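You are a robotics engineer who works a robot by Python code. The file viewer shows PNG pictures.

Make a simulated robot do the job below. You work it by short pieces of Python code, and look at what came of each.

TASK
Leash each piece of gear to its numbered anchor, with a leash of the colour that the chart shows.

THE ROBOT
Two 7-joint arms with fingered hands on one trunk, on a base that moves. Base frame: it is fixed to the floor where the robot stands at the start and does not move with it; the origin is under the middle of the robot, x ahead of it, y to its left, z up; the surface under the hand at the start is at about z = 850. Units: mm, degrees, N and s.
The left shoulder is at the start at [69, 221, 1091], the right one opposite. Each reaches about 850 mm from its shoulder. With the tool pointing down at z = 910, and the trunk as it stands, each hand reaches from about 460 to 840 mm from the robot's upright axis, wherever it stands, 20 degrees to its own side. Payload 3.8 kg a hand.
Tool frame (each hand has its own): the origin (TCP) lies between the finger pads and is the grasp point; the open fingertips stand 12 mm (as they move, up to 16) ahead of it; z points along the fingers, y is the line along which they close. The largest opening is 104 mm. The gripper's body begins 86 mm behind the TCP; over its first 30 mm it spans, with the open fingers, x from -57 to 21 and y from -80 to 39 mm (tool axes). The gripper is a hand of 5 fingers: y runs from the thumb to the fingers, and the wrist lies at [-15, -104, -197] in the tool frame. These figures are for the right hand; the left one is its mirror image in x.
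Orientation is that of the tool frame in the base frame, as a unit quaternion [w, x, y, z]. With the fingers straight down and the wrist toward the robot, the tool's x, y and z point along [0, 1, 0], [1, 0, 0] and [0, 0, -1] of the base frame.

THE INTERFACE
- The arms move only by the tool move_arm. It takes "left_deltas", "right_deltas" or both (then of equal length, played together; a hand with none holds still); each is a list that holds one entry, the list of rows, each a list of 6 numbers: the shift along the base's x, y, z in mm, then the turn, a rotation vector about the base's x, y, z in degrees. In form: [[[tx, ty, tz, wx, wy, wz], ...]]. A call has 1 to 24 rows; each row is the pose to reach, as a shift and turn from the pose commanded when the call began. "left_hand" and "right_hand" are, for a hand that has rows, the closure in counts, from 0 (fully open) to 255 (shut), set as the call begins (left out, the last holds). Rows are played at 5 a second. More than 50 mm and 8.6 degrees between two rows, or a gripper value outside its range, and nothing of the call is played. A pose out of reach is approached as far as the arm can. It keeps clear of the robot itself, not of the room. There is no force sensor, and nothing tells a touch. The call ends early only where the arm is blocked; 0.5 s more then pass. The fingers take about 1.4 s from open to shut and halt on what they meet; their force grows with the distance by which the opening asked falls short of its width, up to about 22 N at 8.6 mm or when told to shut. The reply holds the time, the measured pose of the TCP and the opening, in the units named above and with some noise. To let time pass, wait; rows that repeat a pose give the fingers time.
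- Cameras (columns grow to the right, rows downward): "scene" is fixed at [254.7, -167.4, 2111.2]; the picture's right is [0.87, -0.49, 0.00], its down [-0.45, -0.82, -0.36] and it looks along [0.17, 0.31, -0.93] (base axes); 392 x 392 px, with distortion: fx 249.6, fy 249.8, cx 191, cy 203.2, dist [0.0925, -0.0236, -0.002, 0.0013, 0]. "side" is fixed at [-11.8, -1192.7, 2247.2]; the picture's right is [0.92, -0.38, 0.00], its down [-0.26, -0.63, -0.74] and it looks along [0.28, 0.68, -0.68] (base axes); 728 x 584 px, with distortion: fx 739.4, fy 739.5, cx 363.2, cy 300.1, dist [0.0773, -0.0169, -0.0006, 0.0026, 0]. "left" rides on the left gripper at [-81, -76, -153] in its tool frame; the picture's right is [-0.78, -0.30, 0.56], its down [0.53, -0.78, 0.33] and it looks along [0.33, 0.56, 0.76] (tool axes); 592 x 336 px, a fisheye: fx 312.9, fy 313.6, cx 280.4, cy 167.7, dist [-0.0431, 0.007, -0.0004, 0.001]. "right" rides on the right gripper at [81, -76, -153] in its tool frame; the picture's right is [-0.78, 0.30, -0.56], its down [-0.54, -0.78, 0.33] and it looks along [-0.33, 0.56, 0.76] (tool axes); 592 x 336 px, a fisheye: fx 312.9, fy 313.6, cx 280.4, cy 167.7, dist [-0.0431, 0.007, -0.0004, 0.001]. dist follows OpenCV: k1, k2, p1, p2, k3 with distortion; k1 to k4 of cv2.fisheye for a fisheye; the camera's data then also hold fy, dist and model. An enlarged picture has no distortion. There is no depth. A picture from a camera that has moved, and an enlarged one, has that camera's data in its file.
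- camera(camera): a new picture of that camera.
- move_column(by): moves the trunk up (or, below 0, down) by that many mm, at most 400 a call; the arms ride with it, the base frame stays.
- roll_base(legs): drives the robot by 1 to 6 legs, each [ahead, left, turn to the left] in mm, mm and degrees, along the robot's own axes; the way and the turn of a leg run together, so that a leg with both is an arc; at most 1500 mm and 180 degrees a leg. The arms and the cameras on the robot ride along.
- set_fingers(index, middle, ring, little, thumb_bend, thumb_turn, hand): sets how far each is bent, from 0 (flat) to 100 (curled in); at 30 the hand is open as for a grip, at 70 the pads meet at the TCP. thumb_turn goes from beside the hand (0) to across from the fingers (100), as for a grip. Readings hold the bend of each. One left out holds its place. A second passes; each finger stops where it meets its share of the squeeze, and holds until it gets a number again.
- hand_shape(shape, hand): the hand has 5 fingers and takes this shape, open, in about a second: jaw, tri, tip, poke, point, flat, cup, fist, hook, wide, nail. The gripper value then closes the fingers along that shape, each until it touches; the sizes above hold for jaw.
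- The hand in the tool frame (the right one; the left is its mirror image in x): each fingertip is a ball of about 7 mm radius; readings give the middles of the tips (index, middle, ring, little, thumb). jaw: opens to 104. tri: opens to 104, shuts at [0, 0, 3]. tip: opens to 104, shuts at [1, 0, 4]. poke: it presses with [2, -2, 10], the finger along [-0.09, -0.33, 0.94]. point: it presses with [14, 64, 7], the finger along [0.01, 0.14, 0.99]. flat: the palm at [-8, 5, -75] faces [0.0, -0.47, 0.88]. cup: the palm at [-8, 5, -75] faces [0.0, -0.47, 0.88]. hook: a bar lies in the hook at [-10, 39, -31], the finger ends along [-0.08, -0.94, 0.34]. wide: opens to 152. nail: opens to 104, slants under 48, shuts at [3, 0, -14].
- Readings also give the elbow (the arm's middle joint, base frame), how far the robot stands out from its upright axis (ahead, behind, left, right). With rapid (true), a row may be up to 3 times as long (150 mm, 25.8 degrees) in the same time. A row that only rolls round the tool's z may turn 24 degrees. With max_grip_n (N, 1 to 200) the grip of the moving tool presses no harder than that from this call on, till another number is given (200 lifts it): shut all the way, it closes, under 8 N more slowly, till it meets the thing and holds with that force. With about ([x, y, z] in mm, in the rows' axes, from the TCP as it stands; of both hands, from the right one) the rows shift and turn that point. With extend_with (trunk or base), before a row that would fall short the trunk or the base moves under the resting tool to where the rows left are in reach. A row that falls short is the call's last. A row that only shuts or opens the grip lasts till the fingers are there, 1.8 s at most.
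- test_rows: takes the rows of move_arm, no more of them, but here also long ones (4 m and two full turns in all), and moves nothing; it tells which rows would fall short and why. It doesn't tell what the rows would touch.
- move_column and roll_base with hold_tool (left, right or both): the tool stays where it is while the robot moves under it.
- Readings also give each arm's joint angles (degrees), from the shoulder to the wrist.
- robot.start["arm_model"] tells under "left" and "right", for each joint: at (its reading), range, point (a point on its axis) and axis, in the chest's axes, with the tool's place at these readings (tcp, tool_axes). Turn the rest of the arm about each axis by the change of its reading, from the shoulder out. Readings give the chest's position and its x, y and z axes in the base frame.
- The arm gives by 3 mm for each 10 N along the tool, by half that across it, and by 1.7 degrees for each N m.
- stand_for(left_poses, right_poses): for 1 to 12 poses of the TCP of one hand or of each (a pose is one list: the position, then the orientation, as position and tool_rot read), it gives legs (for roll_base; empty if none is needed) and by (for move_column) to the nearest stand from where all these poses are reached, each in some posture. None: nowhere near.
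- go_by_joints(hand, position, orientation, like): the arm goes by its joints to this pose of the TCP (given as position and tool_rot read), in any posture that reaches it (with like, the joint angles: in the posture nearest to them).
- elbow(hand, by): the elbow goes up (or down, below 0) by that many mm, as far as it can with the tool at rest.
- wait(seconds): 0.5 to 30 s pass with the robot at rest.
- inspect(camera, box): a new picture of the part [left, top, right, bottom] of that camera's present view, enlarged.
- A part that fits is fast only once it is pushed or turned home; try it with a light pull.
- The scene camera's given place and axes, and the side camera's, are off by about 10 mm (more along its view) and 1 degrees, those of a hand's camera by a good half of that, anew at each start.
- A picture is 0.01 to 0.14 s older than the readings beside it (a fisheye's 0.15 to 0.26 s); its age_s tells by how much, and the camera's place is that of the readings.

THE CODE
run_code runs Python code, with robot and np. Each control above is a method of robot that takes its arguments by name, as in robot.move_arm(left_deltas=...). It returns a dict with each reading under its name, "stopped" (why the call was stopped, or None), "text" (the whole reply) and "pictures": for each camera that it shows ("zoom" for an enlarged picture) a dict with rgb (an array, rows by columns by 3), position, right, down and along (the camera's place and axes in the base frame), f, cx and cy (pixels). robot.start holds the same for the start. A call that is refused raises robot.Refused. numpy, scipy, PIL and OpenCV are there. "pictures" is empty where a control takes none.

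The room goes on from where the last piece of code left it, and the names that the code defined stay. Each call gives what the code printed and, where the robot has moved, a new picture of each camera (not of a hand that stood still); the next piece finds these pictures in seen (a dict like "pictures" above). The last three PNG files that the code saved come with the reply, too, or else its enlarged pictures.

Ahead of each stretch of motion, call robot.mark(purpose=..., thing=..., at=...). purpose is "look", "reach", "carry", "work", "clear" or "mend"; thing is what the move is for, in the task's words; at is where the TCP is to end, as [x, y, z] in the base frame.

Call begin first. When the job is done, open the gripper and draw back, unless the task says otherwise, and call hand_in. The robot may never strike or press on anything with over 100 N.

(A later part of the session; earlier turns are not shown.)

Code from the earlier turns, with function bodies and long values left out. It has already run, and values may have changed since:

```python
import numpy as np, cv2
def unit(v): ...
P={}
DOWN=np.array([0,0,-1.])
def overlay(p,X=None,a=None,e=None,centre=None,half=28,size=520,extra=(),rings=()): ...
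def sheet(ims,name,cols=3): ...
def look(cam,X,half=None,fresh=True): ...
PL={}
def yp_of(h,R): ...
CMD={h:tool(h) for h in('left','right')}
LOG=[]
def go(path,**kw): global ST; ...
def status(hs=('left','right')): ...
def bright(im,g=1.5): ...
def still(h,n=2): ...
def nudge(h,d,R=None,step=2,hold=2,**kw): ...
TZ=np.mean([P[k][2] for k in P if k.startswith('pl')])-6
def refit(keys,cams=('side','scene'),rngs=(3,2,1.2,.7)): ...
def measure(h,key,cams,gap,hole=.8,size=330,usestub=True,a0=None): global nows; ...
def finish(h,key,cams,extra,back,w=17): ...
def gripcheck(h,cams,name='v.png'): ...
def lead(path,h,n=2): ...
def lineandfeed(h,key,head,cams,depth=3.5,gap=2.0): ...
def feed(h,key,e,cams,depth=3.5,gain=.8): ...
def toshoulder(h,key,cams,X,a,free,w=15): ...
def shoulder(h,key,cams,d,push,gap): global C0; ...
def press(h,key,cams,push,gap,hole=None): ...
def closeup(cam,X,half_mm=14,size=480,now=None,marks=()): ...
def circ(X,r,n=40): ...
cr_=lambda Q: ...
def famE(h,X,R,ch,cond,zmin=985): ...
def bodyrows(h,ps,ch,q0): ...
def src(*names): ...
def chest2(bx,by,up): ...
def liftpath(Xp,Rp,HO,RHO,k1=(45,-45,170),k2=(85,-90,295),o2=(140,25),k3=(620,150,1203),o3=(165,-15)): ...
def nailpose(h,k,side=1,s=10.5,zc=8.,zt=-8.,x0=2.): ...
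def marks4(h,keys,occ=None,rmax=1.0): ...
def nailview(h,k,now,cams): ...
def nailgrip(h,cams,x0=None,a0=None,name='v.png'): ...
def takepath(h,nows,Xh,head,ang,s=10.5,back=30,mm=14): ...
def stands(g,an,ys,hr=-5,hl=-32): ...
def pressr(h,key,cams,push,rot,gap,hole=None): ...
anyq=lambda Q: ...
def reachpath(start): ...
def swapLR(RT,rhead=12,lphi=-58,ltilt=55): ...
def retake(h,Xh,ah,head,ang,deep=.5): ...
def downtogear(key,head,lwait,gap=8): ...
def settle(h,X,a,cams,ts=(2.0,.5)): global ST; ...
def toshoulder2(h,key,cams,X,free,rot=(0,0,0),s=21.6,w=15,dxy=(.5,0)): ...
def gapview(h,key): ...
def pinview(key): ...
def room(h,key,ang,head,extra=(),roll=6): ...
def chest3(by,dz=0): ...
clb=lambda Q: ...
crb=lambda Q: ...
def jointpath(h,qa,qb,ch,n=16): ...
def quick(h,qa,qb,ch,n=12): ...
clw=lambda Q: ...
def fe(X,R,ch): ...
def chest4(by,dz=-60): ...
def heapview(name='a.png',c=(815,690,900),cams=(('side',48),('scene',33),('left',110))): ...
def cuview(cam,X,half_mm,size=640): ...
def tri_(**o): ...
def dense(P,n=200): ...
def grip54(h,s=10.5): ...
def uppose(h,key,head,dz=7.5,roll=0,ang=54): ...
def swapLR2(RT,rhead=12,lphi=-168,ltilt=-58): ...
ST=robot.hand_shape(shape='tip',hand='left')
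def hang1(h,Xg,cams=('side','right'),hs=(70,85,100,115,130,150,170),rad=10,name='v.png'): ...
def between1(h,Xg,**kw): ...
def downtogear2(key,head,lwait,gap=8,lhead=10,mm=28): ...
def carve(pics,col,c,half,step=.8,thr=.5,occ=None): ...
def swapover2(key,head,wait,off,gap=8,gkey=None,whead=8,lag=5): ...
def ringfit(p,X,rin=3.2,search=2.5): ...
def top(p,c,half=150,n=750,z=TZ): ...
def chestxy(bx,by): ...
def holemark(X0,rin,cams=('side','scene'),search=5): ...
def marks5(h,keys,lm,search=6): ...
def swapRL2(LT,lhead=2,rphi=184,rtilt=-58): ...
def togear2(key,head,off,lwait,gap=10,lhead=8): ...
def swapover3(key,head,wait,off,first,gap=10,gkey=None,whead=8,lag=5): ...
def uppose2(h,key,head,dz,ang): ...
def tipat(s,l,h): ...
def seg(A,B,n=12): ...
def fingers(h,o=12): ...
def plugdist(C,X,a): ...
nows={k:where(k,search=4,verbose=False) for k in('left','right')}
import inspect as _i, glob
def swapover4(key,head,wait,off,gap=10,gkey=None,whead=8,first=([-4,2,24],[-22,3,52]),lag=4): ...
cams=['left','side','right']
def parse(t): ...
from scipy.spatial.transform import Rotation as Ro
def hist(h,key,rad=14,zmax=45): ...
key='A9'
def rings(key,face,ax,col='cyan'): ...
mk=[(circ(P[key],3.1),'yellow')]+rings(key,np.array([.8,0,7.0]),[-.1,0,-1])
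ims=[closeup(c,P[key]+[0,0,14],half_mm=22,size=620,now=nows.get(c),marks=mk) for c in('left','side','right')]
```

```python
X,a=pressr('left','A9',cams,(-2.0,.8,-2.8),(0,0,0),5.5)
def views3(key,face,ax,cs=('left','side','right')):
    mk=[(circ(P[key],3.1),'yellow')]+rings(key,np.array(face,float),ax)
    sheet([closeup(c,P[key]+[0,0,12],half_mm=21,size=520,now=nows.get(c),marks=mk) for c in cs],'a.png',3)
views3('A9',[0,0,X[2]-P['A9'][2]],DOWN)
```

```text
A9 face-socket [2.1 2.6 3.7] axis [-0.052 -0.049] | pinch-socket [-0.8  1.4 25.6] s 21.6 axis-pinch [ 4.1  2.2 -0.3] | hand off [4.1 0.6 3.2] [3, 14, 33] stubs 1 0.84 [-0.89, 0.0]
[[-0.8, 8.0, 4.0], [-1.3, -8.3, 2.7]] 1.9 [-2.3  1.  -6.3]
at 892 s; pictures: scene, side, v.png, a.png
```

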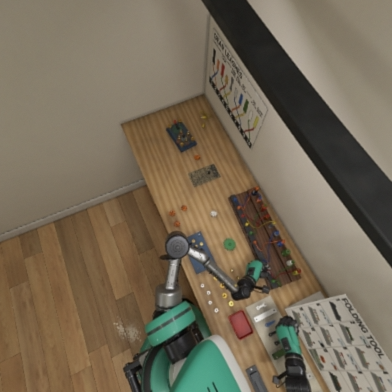

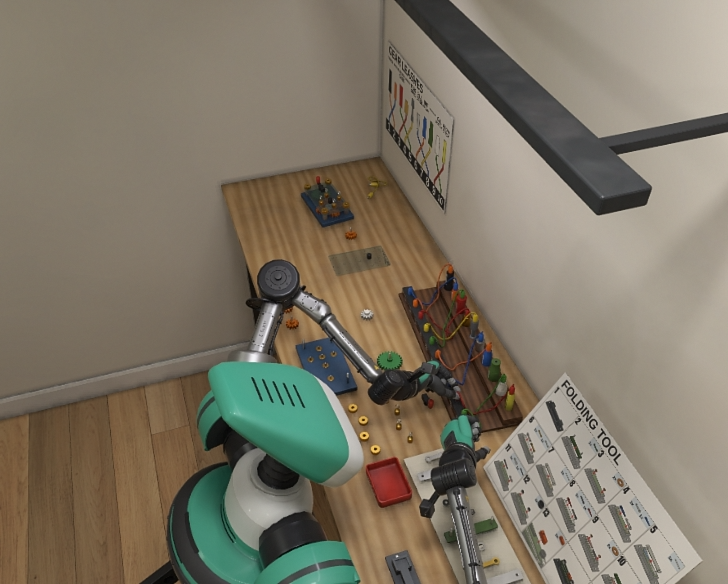

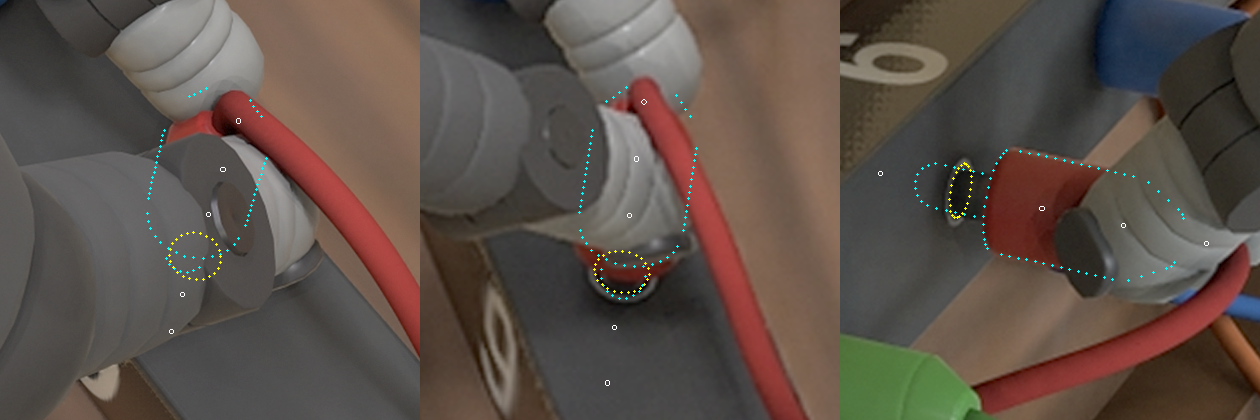

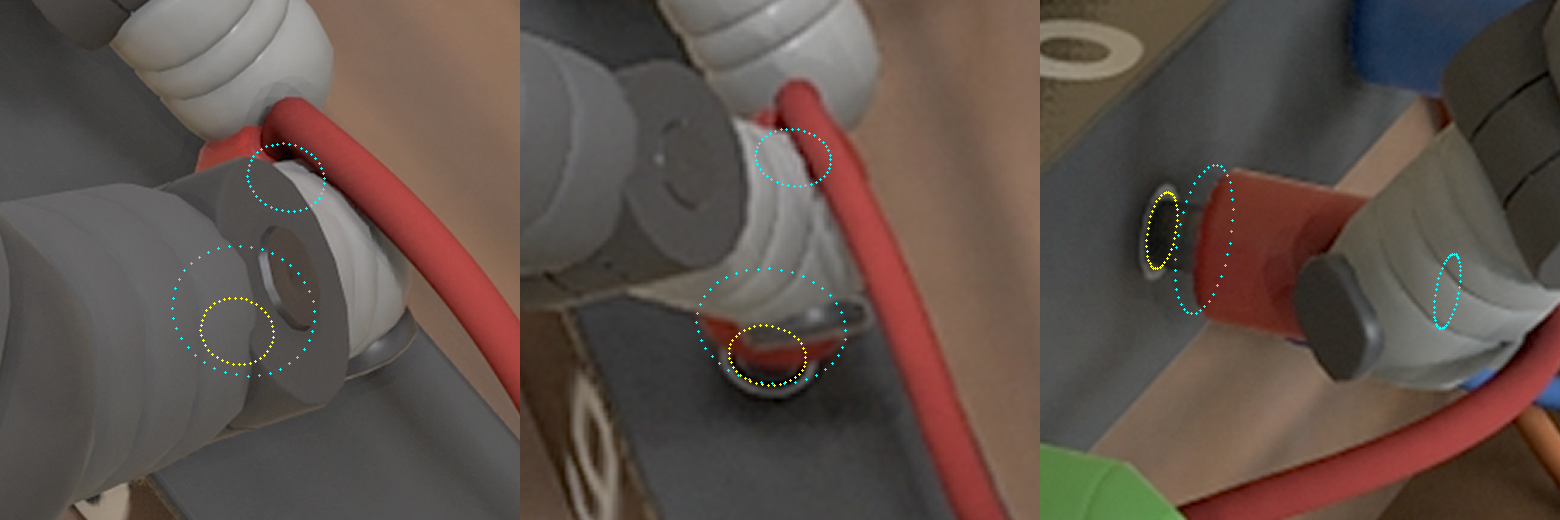

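```python
X,a=pressr('left','A9',cams,(-.2,-.4,-4.6),(0,0,0),2.0)
views3('A9',[0,0,0],DOWN)
```

```text
A9 face-socket [1.1 1.6 1.9] axis [ 0.034 -0.006] | pinch-socket [-2.   1.8 22.9] s 21.1 axis-pinch [ 2.4 -0.1  0.1] | hand off [3.1 1.4 5.2] [2, 15, 32] stubs 1 0.72 [-0.02, -0.0]
[[-0.8, 8.0, 4.0], [-2.0, -9.1, 3.4]] 2.2 [ -2.5   0.6 -10.9]
at 893 s; pictures: scene, left, side, v.png, a.png
```

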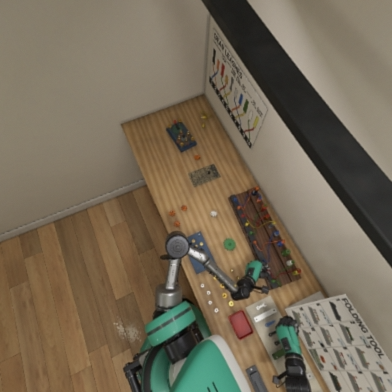

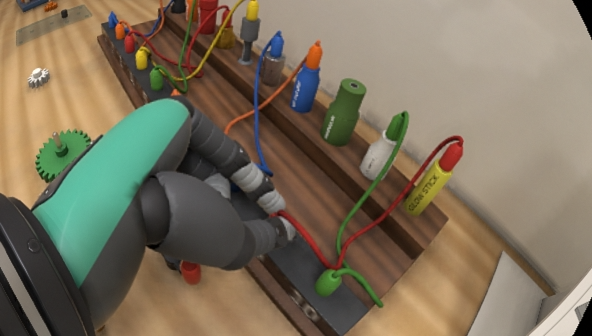

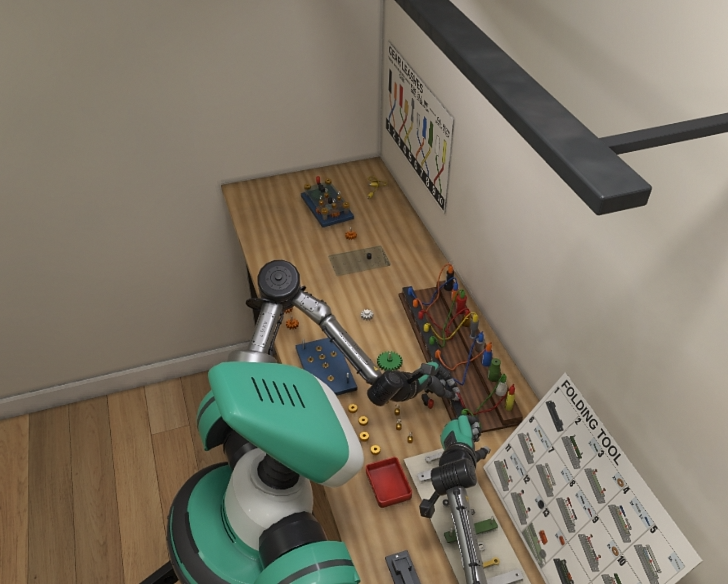

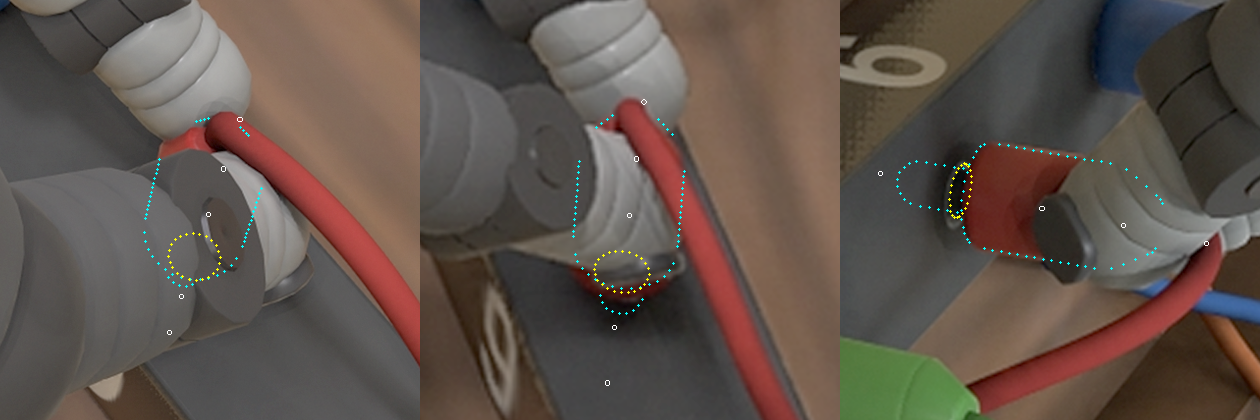

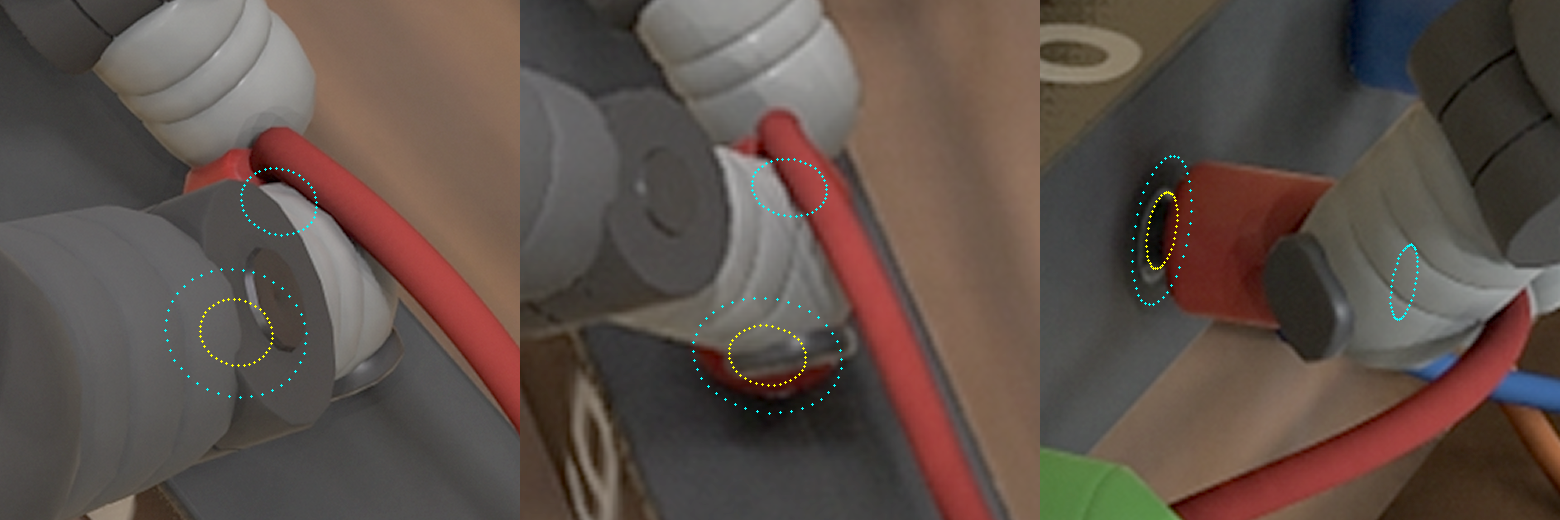

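```python
X,a=pressr('left','A9',cams,(.9,-.9,-3.8),(0,0,0),.3)
views3('A9',[0,0,0],DOWN)
```

```text
A9 face-socket [ 1.6  0.4 -0.4] axis [-0.031 -0.02 ] | pinch-socket [-2.6 -0.1 20.7] s 21.0 axis-pinch [ 4.8  1.  -0.2] | hand off [1.6 0.3 6.8] [2, 16, 31] stubs 1 0.69 [0.09, -0.0]
[[-0.8, 8.0, 4.0], [-0.4, -9.5, 3.2]] 2.2 [ -1.6  -0.3 -14.7]
at 894 s; pictures: scene, side, v.png, a.png
```

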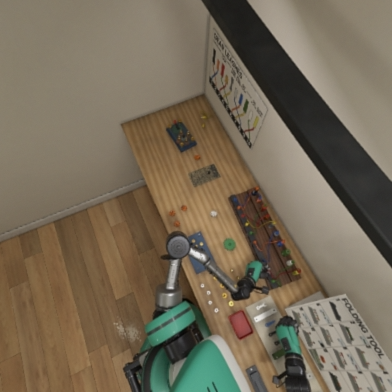

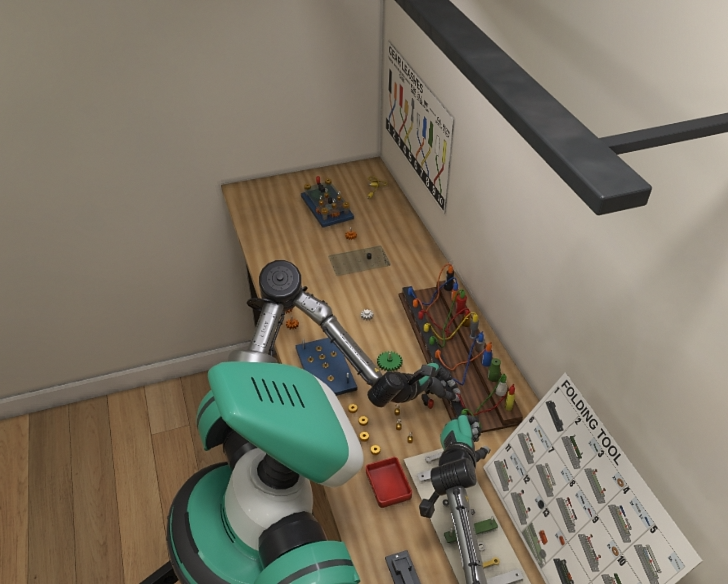

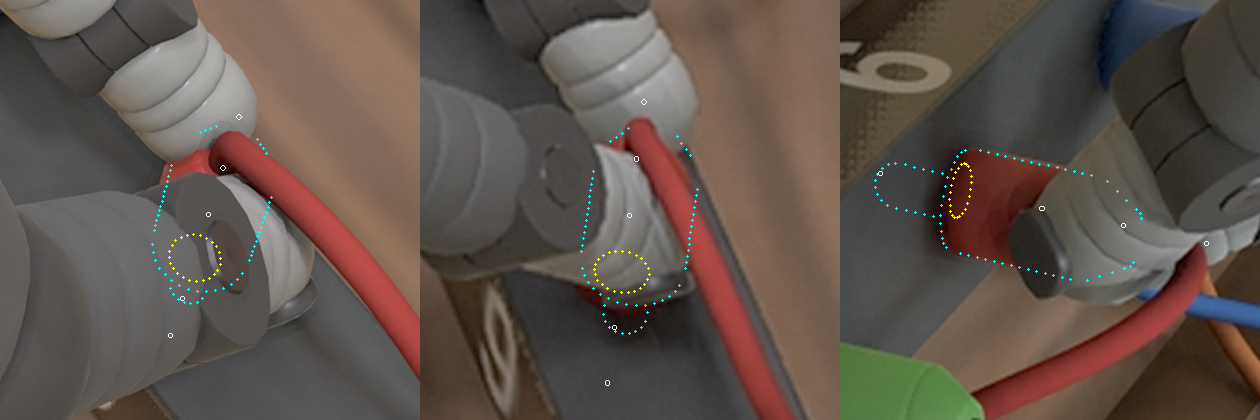

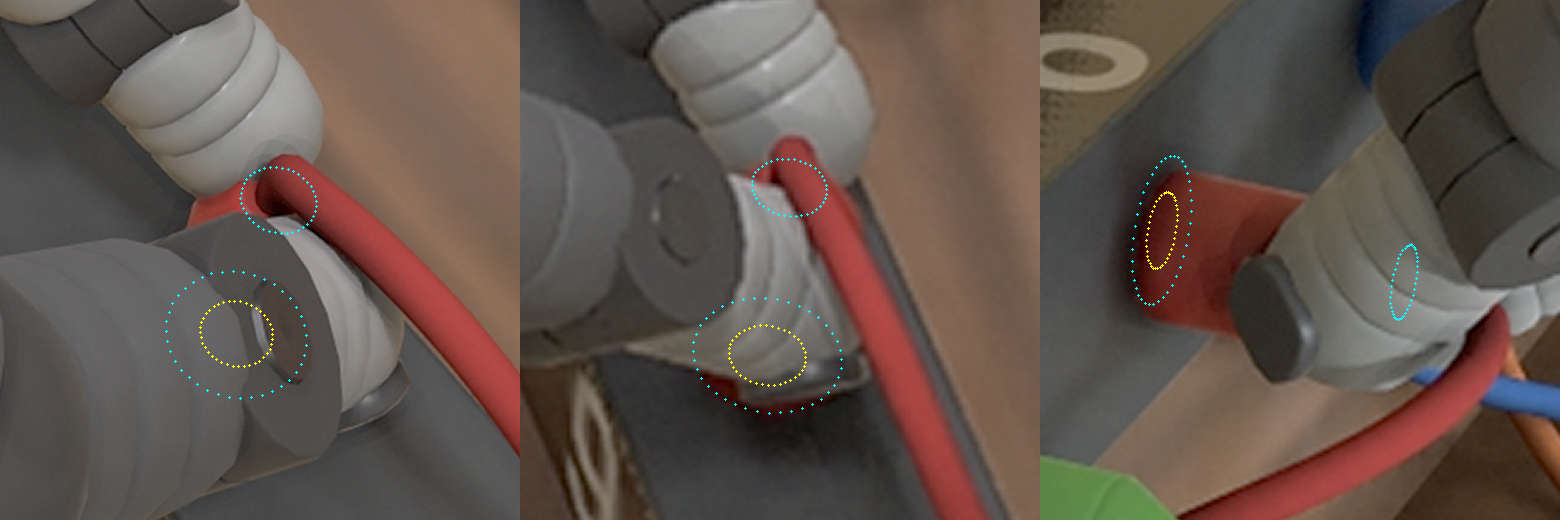

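```python
X,a=finish('left','A9',cams,.8,np.array([.4,0,7.2]),w=17)
views3('A9',[0,0,0],DOWN); status()
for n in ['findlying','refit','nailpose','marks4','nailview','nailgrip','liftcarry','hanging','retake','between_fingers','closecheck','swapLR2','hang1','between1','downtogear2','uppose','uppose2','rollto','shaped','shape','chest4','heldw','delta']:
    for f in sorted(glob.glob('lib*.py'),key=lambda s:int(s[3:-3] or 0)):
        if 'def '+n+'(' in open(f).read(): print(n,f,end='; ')
```

```text
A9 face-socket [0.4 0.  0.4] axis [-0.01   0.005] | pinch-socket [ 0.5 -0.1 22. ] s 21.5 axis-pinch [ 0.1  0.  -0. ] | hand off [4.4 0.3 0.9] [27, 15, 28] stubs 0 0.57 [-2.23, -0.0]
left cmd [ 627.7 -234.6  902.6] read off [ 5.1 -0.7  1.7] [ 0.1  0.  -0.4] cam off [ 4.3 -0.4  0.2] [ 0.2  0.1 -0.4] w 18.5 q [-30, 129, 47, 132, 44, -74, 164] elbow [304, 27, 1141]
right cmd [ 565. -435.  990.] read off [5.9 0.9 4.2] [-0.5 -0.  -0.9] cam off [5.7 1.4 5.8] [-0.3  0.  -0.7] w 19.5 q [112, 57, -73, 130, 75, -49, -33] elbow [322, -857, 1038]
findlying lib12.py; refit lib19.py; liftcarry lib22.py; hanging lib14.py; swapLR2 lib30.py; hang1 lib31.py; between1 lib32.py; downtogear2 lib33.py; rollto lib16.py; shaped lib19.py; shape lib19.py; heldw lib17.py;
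at 898 s; pictures: scene, left, side, v.png, a.png
```

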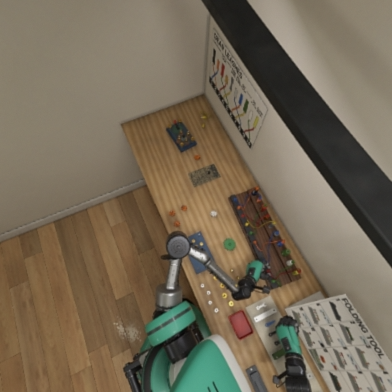

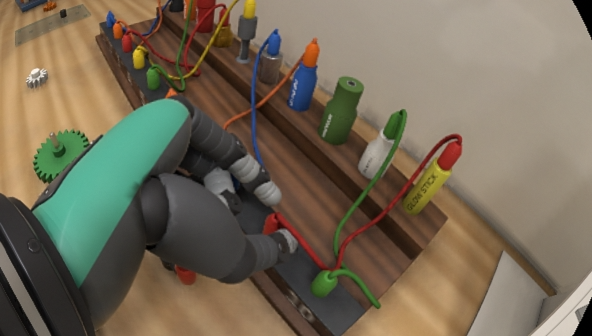

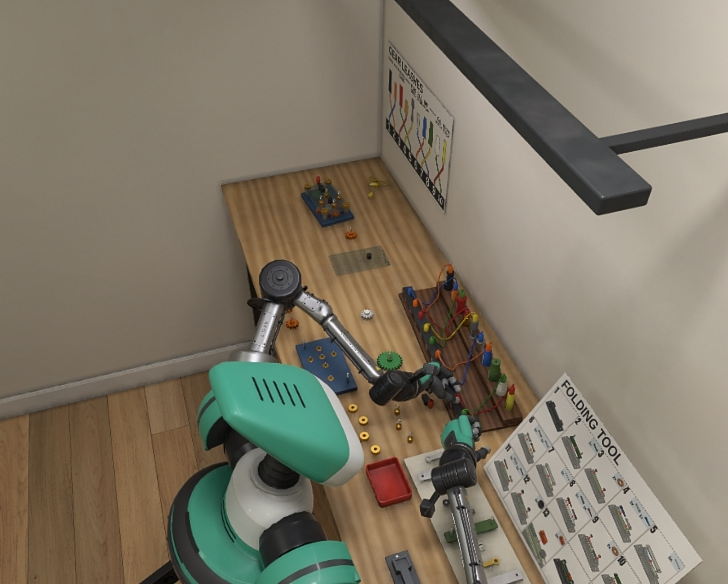

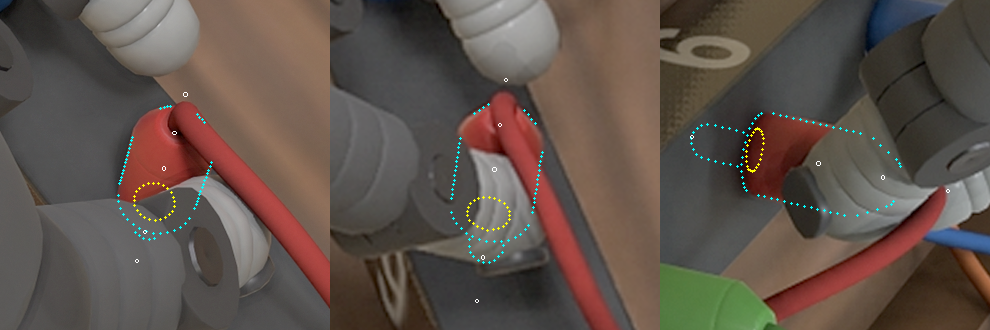

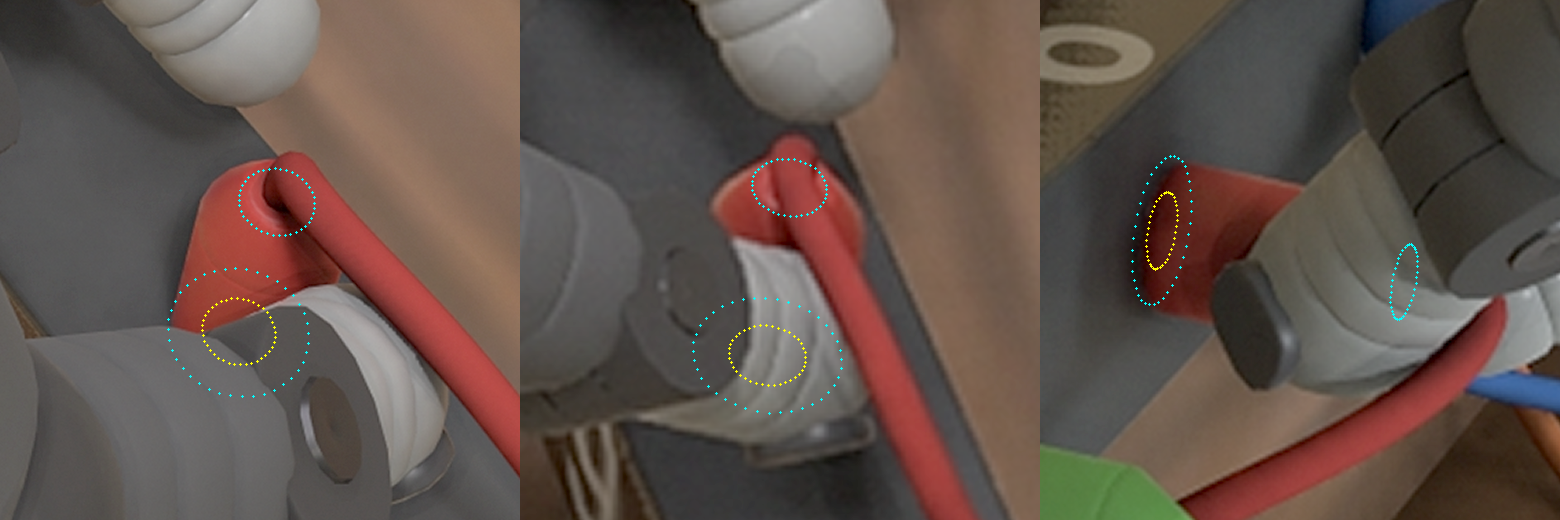

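```python
def histall(t0,t1):
    for t in LOG:
        d=parse(t)
        if 'left_position' not in d or not t0<=d['time']<=t1: continue
        s=f"{d['time']} base {d['robot x, y, heading']} "
        for h in('left','right'):
            q=d[h+'_tool_rot']; R=Ro.from_quat([q[1],q[2],q[3],q[0]]).as_matrix(); ph,ti=yp_of(h,R)
            s+=f"| {h[0]} {np.round(d[h+'_position']).astype(int).tolist()} ({ph:.0f},{ti:.0f}) {d[h+'_shape']} w{d[h+'_grip_width']} q{np.round(d[h+'_joint angles']).astype(int).tolist()} "
        print(s.replace(', ',','))
histall(700,778)
```

```text
700.2 base [53.1,-300.1,0.4] | l [638,-189,911] (198,-54) tip w0.0 q[-44,121,60,130,30,-37,20] | r [569,-388,992] (187,-54) tip w17.9 q[121,71,-84,133,87,-42,-45] 
700.9 base [53.1,-300.1,0.4] | l [638,-189,911] (198,-54) tip w0.0 q[-44,121,60,130,31,-37,20] | r [569,-388,992] (187,-54) tip w17.9 q[121,71,-84,133,87,-42,-45] 
702.6 base [53.1,-300.1,0.4] | l [638,-190,908] (198,-54) tip w13.0 q[-44,121,60,130,30,-37,21] | r [569,-388,992] (187,-54) tip w17.9 q[121,71,-84,133,87,-42,-45] 
703.7 base [53.1,-300.1,0.4] | l [637,-190,909] (198,-54) tip w13.0 q[-44,121,60,130,30,-37,21] | r [569,-388,992] (187,-54) tip w17.9 q[121,71,-84,133,87,-42,-45] 
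705.0 base [53.1,-300.1,0.4] | l [636,-191,910] (198,-54) tip w0.4 q[-44,121,60,130,30,-37,21] | r [569,-388,992] (187,-54) tip w17.9 q[121,71,-84,133,87,-42,-45] 
706.2 base [53.1,-300.1,0.4] | l [637,-190,909] (198,-54) tip w0.3 q[-45,121,60,130,28,-37,21] | r [568,-387,993] (187,-54) tip w17.9 q[121,71,-84,133,87,-42,-45] 
707.4 base [53.1,-300.1,0.4] | l [638,-188,904] (198,-54) tip w0.3 q[-46,121,60,130,27,-37,22] | r [568,-387,994] (187,-54) tip w17.9 q[121,71,-84,133,87,-42,-45] 
708.7 base [53.1,-300.1,0.4] | l [639,-189,904] (198,-53) tip w0.3 q[-45,121,60,130,28,-37,21] | r [570,-388,993] (187,-54) tip w17.9 q[121,71,-84,133,87,-42,-45] 
709.9 base [53.1,-300.1,0.4] | l [638,-188,904] (198,-53) tip w17.0 q[-45,121,60,130,28,-37,21] | r [570,-388,993] (187,-54) tip w17.9 q[121,71,-84,133,87,-42,-45] 
712.3 base [53.1,-300.1,0.4] | l [601,0,1011] (188,-54) tip w17.3 q[-15,87,56,122,105,-49,-72] | r [570,-388,993] (187,-54) tip w17.9 q[124,71,-86,133,88,-41,-45] 
714.4 base [-241.2,-391.5,0.6] | l [312,-90,1009] (188,-54) tip w17.3 q[-15,87,56,122,105,-49,-71] | r [278,-476,991] (187,-54) tip w17.9 q[124,71,-86,133,88,-41,-45] 
719.8 base [-241.0,-391.4,0.6] | l [309,-89,1009] (188,-54) tip w17.3 q[-15,87,56,122,105,-49,-71] | r [296,-338,868] (77,-0) nail w24.0 q[123,15,-97,101,68,-91,100] 
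722.0 base [-241.0,-391.4,0.6] | l [309,-89,1009] (188,-54) tip w17.3 q[-15,87,56,122,105,-49,-71] | r [292,-368,843] (77,0) nail w24.7 q[122,20,-100,108,64,-89,103] 
722.9 base [-241.0,-391.4,0.6] | l [309,-89,1010] (188,-54) tip w17.3 q[-15,87,56,122,105,-49,-71] | r [292,-368,843] (77,0) nail w10.1 q[122,20,-100,108,64,-89,103] 
724.4 base [-241.0,-391.4,0.6] | l [309,-89,1010] (188,-54) tip w17.3 q[-15,87,56,122,105,-49,-71] | r [290,-368,844] (77,-0) nail w7.0 q[122,20,-100,108,64,-89,103] 
725.7 base [-241.0,-391.4,0.6] | l [309,-89,1009] (188,-54) tip w17.3 q[-15,87,56,122,105,-49,-71] | r [290,-367,871] (77,0) nail w7.0 q[124,21,-97,108,67,-91,100] 
728.9 base [-241.0,-391.4,0.6] | l [309,-89,1009] (188,-54) tip w17.3 q[-14,87,55,122,105,-49,-71] | r [311,-387,1139] (147,-32) nail w6.9 q[140,25,-77,91,86,-84,3] 
731.9 base [-241.0,-391.4,0.6] | l [309,-89,1009] (188,-54) tip w17.3 q[-15,87,55,122,105,-49,-71] | r [349,-252,1233] (187,-48) nail w6.8 q[139,4,-67,60,94,-70,-49] 
735.7 base [37.1,-401.7,0.2] | l [588,-104,1011] (188,-54) tip w17.3 q[-15,87,55,122,105,-49,-71] | r [625,-266,1233] (187,-48) nail w6.2 q[138,5,-67,60,94,-70,-48] 
738.5 base [37.0,-401.7,0.2] | l [608,-272,997] (188,-54) tip w26.3 q[-22,118,55,126,77,-32,-24] | r [624,-269,1233] (187,-48) nail w6.2 q[138,5,-67,60,94,-70,-48] 
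740.1 base [37.0,-401.7,0.2] | l [624,-266,993] (188,-54) tip w26.3 q[-23,118,54,124,79,-31,-26] | r [624,-269,1233] (187,-48) nail w6.2 q[138,5,-67,60,94,-70,-48] 
741.1 base [37.0,-401.7,0.2] | l [628,-267,996] (188,-54) tip w26.3 q[-23,119,55,123,80,-30,-27] | r [624,-269,1233] (187,-48) nail w6.6 q[138,5,-67,60,94,-70,-48] 
742.6 base [37.0,-401.7,0.2] | l [628,-267,997] (188,-54) tip w6.3 q[-23,119,55,123,80,-30,-27] | r [624,-269,1233] (187,-48) nail w6.6 q[138,5,-67,60,94,-70,-48] 
746.3 base [37.0,-401.7,0.2] | l [627,-256,1221] (182,-54) tip w4.7 q[-14,130,70,90,126,-54,-64] | r [644,-254,977] (184,-58) nail w6.6 q[113,18,-82,99,50,-49,-18] 
754.3 base [37.0,-401.7,0.2] | l [627,-257,1221] (182,-54) tip w4.7 q[-14,130,70,90,126,-54,-64] | r [633,-260,981] (184,-55) tip w27.0 q[113,19,-81,100,56,-51,-19] 
755.2 base [37.0,-401.7,0.2] | l [627,-257,1221] (182,-54) tip w4.7 q[-14,130,70,90,126,-54,-64] | r [635,-260,980] (184,-54) tip w23.2 q[113,19,-81,100,56,-51,-19] 
756.5 base [37.0,-401.7,0.2] | l [627,-257,1221] (182,-54) tip w4.7 q[-14,130,70,90,126,-54,-64] | r [635,-260,980] (184,-55) tip w6.9 q[113,19,-81,100,56,-51,-19] 
760.1 base [37.0,-401.7,0.2] | l [688,-111,1029] (188,-54) tip w4.7 q[-26,109,58,100,118,-39,-81] | r [741,-254,952] (175,-54) tip w6.9 q[109,9,-82,75,53,-44,-24] 
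761.4 base [37.0,-401.7,0.2] | l [688,-111,1030] (188,-54) tip w4.7 q[-26,109,58,100,118,-39,-80] | r [742,-254,943] (175,-58) tip w6.9 q[108,10,-84,78,44,-40,-16] 
763.1 base [37.0,-401.7,0.2] | l [688,-111,1030] (188,-54) tip w4.7 q[-26,109,58,100,118,-39,-80] | r [741,-254,938] (175,-58) tip w6.9 q[107,10,-84,78,43,-40,-16] 
763.8 base [37.0,-401.7,0.2] | l [688,-111,1029] (188,-54) tip w4.7 q[-26,109,58,100,118,-39,-80] | r [742,-253,939] (175,-58) tip w6.5 q[107,10,-84,78,43,-40,-16] 
765.7 base [37.0,-401.7,0.2] | l [688,-111,1029] (188,-54) tip w4.7 q[-26,109,58,100,118,-39,-80] | r [739,-254,951] (175,-55) tip w14.7 q[107,11,-82,78,47,-39,-15] 
766.6 base [37.0,-401.7,0.2] | l [688,-111,1030] (188,-54) tip w4.7 q[-26,109,58,100,118,-39,-80] | r [741,-254,950] (175,-55) tip w14.7 q[107,11,-82,78,47,-39,-16] 
767.6 base [37.0,-401.7,0.2] | l [688,-111,1030] (188,-54) tip w4.7 q[-26,109,58,100,118,-39,-80] | r [742,-254,951] (175,-55) tip w1.7 q[107,11,-82,78,47,-39,-16] 
768.9 base [37.0,-401.7,0.2] | l [688,-111,1030] (188,-54) tip w4.7 q[-26,109,58,100,118,-39,-81] | r [739,-253,950] (175,-55) tip w0.2 q[107,11,-82,78,46,-39,-15] 
770.0 base [37.0,-401.7,0.2] | l [688,-111,1030] (188,-54) tip w4.7 q[-26,109,58,100,118,-39,-81] | r [738,-254,946] (175,-55) tip w0.2 q[106,12,-82,79,45,-38,-15] 
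771.1 base [37.0,-401.7,0.2] | l [688,-111,1030] (188,-54) tip w4.7 q[-26,109,58,100,118,-39,-81] | r [740,-254,942] (175,-55) tip w0.2 q[106,12,-82,79,45,-38,-15] 
772.4 base [37.0,-401.7,0.2] | l [688,-112,1030] (188,-54) tip w4.7 q[-26,109,58,100,118,-39,-80] | r [740,-256,944] (175,-55) tip w0.2 q[106,12,-82,79,46,-39,-15] 
773.6 base [37.0,-401.7,0.2] | l [688,-111,1030] (188,-54) tip w4.7 q[-26,109,58,100,118,-39,-80] | r [739,-255,943] (175,-55) tip w19.9 q[106,12,-82,79,46,-39,-15]
at 898 s; pictures: none, as the robot has not moved
```

```python
histall(604,700)
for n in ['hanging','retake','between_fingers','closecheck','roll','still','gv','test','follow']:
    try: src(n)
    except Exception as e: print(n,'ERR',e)
```

```text
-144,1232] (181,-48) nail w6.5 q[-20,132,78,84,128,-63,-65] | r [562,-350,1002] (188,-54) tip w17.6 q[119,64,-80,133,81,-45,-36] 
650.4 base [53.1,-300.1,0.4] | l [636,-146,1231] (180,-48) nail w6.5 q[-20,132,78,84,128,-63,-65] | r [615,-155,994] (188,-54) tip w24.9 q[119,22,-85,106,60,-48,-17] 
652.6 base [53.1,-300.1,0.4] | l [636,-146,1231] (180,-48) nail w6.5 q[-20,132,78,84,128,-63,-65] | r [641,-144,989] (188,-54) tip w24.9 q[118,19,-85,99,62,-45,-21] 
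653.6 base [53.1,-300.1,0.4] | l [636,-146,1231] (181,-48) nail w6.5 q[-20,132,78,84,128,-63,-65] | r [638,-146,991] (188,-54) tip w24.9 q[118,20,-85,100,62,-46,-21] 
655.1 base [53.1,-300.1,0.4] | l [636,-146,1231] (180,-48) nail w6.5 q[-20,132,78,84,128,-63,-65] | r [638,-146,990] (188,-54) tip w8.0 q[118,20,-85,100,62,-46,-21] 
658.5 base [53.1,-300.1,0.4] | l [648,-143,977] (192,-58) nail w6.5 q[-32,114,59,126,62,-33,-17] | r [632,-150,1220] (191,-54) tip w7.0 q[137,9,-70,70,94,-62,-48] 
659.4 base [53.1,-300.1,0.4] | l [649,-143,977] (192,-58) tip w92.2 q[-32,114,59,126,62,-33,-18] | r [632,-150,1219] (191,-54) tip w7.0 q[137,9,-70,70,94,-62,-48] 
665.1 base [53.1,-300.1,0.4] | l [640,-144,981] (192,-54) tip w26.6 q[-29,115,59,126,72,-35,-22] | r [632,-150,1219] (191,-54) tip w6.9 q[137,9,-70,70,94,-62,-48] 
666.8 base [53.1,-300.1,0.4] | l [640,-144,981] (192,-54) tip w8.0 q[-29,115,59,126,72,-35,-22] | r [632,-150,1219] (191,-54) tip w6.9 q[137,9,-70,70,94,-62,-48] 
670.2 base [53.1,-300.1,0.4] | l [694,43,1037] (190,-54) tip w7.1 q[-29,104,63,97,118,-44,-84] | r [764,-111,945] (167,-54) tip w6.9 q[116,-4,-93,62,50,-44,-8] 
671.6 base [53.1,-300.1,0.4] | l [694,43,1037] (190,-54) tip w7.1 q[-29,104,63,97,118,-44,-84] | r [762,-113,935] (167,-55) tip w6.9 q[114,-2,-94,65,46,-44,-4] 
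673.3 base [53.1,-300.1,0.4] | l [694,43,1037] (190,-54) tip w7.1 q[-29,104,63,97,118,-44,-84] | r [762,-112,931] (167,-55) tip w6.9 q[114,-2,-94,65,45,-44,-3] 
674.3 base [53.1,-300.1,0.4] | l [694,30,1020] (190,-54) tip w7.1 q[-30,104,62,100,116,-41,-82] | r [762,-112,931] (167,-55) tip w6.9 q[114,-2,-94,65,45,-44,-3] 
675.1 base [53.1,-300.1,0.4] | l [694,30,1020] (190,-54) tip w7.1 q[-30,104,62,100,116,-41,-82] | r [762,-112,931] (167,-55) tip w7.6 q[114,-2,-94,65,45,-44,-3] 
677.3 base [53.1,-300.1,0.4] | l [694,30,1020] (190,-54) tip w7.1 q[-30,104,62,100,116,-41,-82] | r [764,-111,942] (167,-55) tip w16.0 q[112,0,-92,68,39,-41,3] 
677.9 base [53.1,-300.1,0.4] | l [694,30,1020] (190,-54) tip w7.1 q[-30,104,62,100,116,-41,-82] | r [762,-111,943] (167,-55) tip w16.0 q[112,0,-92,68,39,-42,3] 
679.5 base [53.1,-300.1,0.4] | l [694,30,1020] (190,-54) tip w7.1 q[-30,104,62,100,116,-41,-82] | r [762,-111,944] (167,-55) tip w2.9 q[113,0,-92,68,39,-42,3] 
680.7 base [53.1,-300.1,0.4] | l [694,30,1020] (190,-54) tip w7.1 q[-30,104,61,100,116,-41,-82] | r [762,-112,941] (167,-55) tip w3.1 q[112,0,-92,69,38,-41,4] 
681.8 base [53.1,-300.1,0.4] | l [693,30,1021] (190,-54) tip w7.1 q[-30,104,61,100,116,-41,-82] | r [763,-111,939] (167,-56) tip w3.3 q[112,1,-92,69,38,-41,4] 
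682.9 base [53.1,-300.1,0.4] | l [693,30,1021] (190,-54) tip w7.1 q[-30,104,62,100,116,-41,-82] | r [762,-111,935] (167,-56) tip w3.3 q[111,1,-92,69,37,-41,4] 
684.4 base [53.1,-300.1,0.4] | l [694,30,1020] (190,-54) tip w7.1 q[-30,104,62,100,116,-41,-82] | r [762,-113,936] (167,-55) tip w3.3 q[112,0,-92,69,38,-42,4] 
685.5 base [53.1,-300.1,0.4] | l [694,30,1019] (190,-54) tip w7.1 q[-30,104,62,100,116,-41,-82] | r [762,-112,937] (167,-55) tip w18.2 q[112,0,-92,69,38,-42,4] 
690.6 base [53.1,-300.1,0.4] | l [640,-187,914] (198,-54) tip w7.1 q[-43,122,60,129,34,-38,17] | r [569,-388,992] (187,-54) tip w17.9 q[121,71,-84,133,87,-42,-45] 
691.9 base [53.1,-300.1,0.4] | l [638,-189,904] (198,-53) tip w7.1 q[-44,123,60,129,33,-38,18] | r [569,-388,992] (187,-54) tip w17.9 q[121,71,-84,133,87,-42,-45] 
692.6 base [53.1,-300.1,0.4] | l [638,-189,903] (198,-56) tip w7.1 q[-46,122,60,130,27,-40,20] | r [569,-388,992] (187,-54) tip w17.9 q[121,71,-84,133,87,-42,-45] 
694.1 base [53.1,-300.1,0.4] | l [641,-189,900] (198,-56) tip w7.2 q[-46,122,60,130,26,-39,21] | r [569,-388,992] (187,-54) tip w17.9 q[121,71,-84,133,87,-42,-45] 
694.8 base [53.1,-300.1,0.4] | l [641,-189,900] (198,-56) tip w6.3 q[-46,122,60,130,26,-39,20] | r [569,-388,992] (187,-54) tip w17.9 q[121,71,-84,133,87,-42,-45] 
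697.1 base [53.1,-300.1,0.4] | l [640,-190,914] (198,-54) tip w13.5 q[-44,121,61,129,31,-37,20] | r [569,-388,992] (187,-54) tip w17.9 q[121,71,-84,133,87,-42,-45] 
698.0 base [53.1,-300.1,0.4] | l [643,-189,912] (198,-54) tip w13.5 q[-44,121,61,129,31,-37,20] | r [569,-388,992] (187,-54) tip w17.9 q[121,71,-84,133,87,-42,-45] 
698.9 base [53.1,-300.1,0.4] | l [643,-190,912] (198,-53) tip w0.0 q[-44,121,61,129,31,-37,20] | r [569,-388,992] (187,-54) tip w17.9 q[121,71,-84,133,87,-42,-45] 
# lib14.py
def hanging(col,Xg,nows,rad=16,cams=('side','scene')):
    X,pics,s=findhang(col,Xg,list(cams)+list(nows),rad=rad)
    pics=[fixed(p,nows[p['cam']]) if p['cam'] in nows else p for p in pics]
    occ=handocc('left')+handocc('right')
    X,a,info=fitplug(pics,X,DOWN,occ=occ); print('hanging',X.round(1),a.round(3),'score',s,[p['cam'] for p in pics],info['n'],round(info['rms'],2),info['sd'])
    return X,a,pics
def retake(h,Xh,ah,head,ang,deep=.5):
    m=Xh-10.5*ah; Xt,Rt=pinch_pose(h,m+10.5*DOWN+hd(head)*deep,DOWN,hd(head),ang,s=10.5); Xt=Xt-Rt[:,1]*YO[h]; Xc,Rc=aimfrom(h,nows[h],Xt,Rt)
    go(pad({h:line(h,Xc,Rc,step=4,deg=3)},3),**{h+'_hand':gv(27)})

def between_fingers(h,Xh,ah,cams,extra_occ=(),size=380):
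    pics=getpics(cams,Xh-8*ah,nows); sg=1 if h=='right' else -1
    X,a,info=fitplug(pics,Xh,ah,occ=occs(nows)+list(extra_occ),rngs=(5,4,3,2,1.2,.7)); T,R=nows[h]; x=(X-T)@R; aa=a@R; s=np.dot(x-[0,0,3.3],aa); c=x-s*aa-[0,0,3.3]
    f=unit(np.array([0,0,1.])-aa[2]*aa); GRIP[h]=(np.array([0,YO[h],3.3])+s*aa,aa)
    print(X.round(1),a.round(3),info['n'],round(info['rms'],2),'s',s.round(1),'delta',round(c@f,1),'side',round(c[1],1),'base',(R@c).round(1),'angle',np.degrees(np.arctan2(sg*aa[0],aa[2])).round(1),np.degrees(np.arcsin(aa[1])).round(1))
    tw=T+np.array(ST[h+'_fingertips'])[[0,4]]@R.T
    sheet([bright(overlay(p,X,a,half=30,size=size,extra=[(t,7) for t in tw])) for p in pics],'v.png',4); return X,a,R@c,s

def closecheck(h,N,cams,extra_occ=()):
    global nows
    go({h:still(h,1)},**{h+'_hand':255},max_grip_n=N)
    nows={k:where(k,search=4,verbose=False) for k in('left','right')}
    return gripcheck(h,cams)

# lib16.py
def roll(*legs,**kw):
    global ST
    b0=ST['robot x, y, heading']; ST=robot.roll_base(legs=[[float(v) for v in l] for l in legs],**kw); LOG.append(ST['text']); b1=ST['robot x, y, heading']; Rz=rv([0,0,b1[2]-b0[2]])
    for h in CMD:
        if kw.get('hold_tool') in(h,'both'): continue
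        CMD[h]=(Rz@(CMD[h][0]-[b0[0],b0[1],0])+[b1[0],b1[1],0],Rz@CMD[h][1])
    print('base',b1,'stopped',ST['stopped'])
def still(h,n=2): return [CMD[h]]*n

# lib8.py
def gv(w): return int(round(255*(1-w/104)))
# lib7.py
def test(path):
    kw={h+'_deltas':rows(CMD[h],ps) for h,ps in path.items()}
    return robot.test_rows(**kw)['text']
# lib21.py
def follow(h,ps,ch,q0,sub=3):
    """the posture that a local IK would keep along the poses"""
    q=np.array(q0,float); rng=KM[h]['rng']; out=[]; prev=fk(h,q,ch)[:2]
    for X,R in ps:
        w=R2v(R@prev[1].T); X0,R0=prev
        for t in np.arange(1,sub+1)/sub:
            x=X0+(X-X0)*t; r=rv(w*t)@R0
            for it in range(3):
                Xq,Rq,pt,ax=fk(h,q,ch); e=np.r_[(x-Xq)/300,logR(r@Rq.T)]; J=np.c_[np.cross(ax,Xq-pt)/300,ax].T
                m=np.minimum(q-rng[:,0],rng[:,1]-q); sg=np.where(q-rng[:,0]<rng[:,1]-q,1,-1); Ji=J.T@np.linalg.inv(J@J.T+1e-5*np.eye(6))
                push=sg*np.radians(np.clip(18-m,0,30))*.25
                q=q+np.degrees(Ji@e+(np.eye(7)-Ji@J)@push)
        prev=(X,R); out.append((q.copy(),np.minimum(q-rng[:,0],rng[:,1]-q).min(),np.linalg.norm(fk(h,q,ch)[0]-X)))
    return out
at 898 s; pictures: none, as the robot has not moved
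```

```python
COL='yellow'
refit(['Y2a','Y2b'])
c=np.array([795,670,TZ])
ims=[]
for cam in('side','scene'):
    p=look(cam,c+[0,0,5]); im=top(p,c,half=110,n=660,z=TZ+4); ims.append(im)
sheet(ims,'a.png',2)
sheet([bright(overlay(look(cam,PL[k][0]),*PL[k],half=45,size=400)) for k in('Y2a','Y2b') for cam in('side','scene')],'v.png',4)
```

```text
Y2a [786.7 643.6 855. ] -140.7 [43, 49] 0.35
Y2b [821.  707.1 854.8] 149.3 [61, 74] 0.44
at 898 s; pictures: a.png, v.png
```

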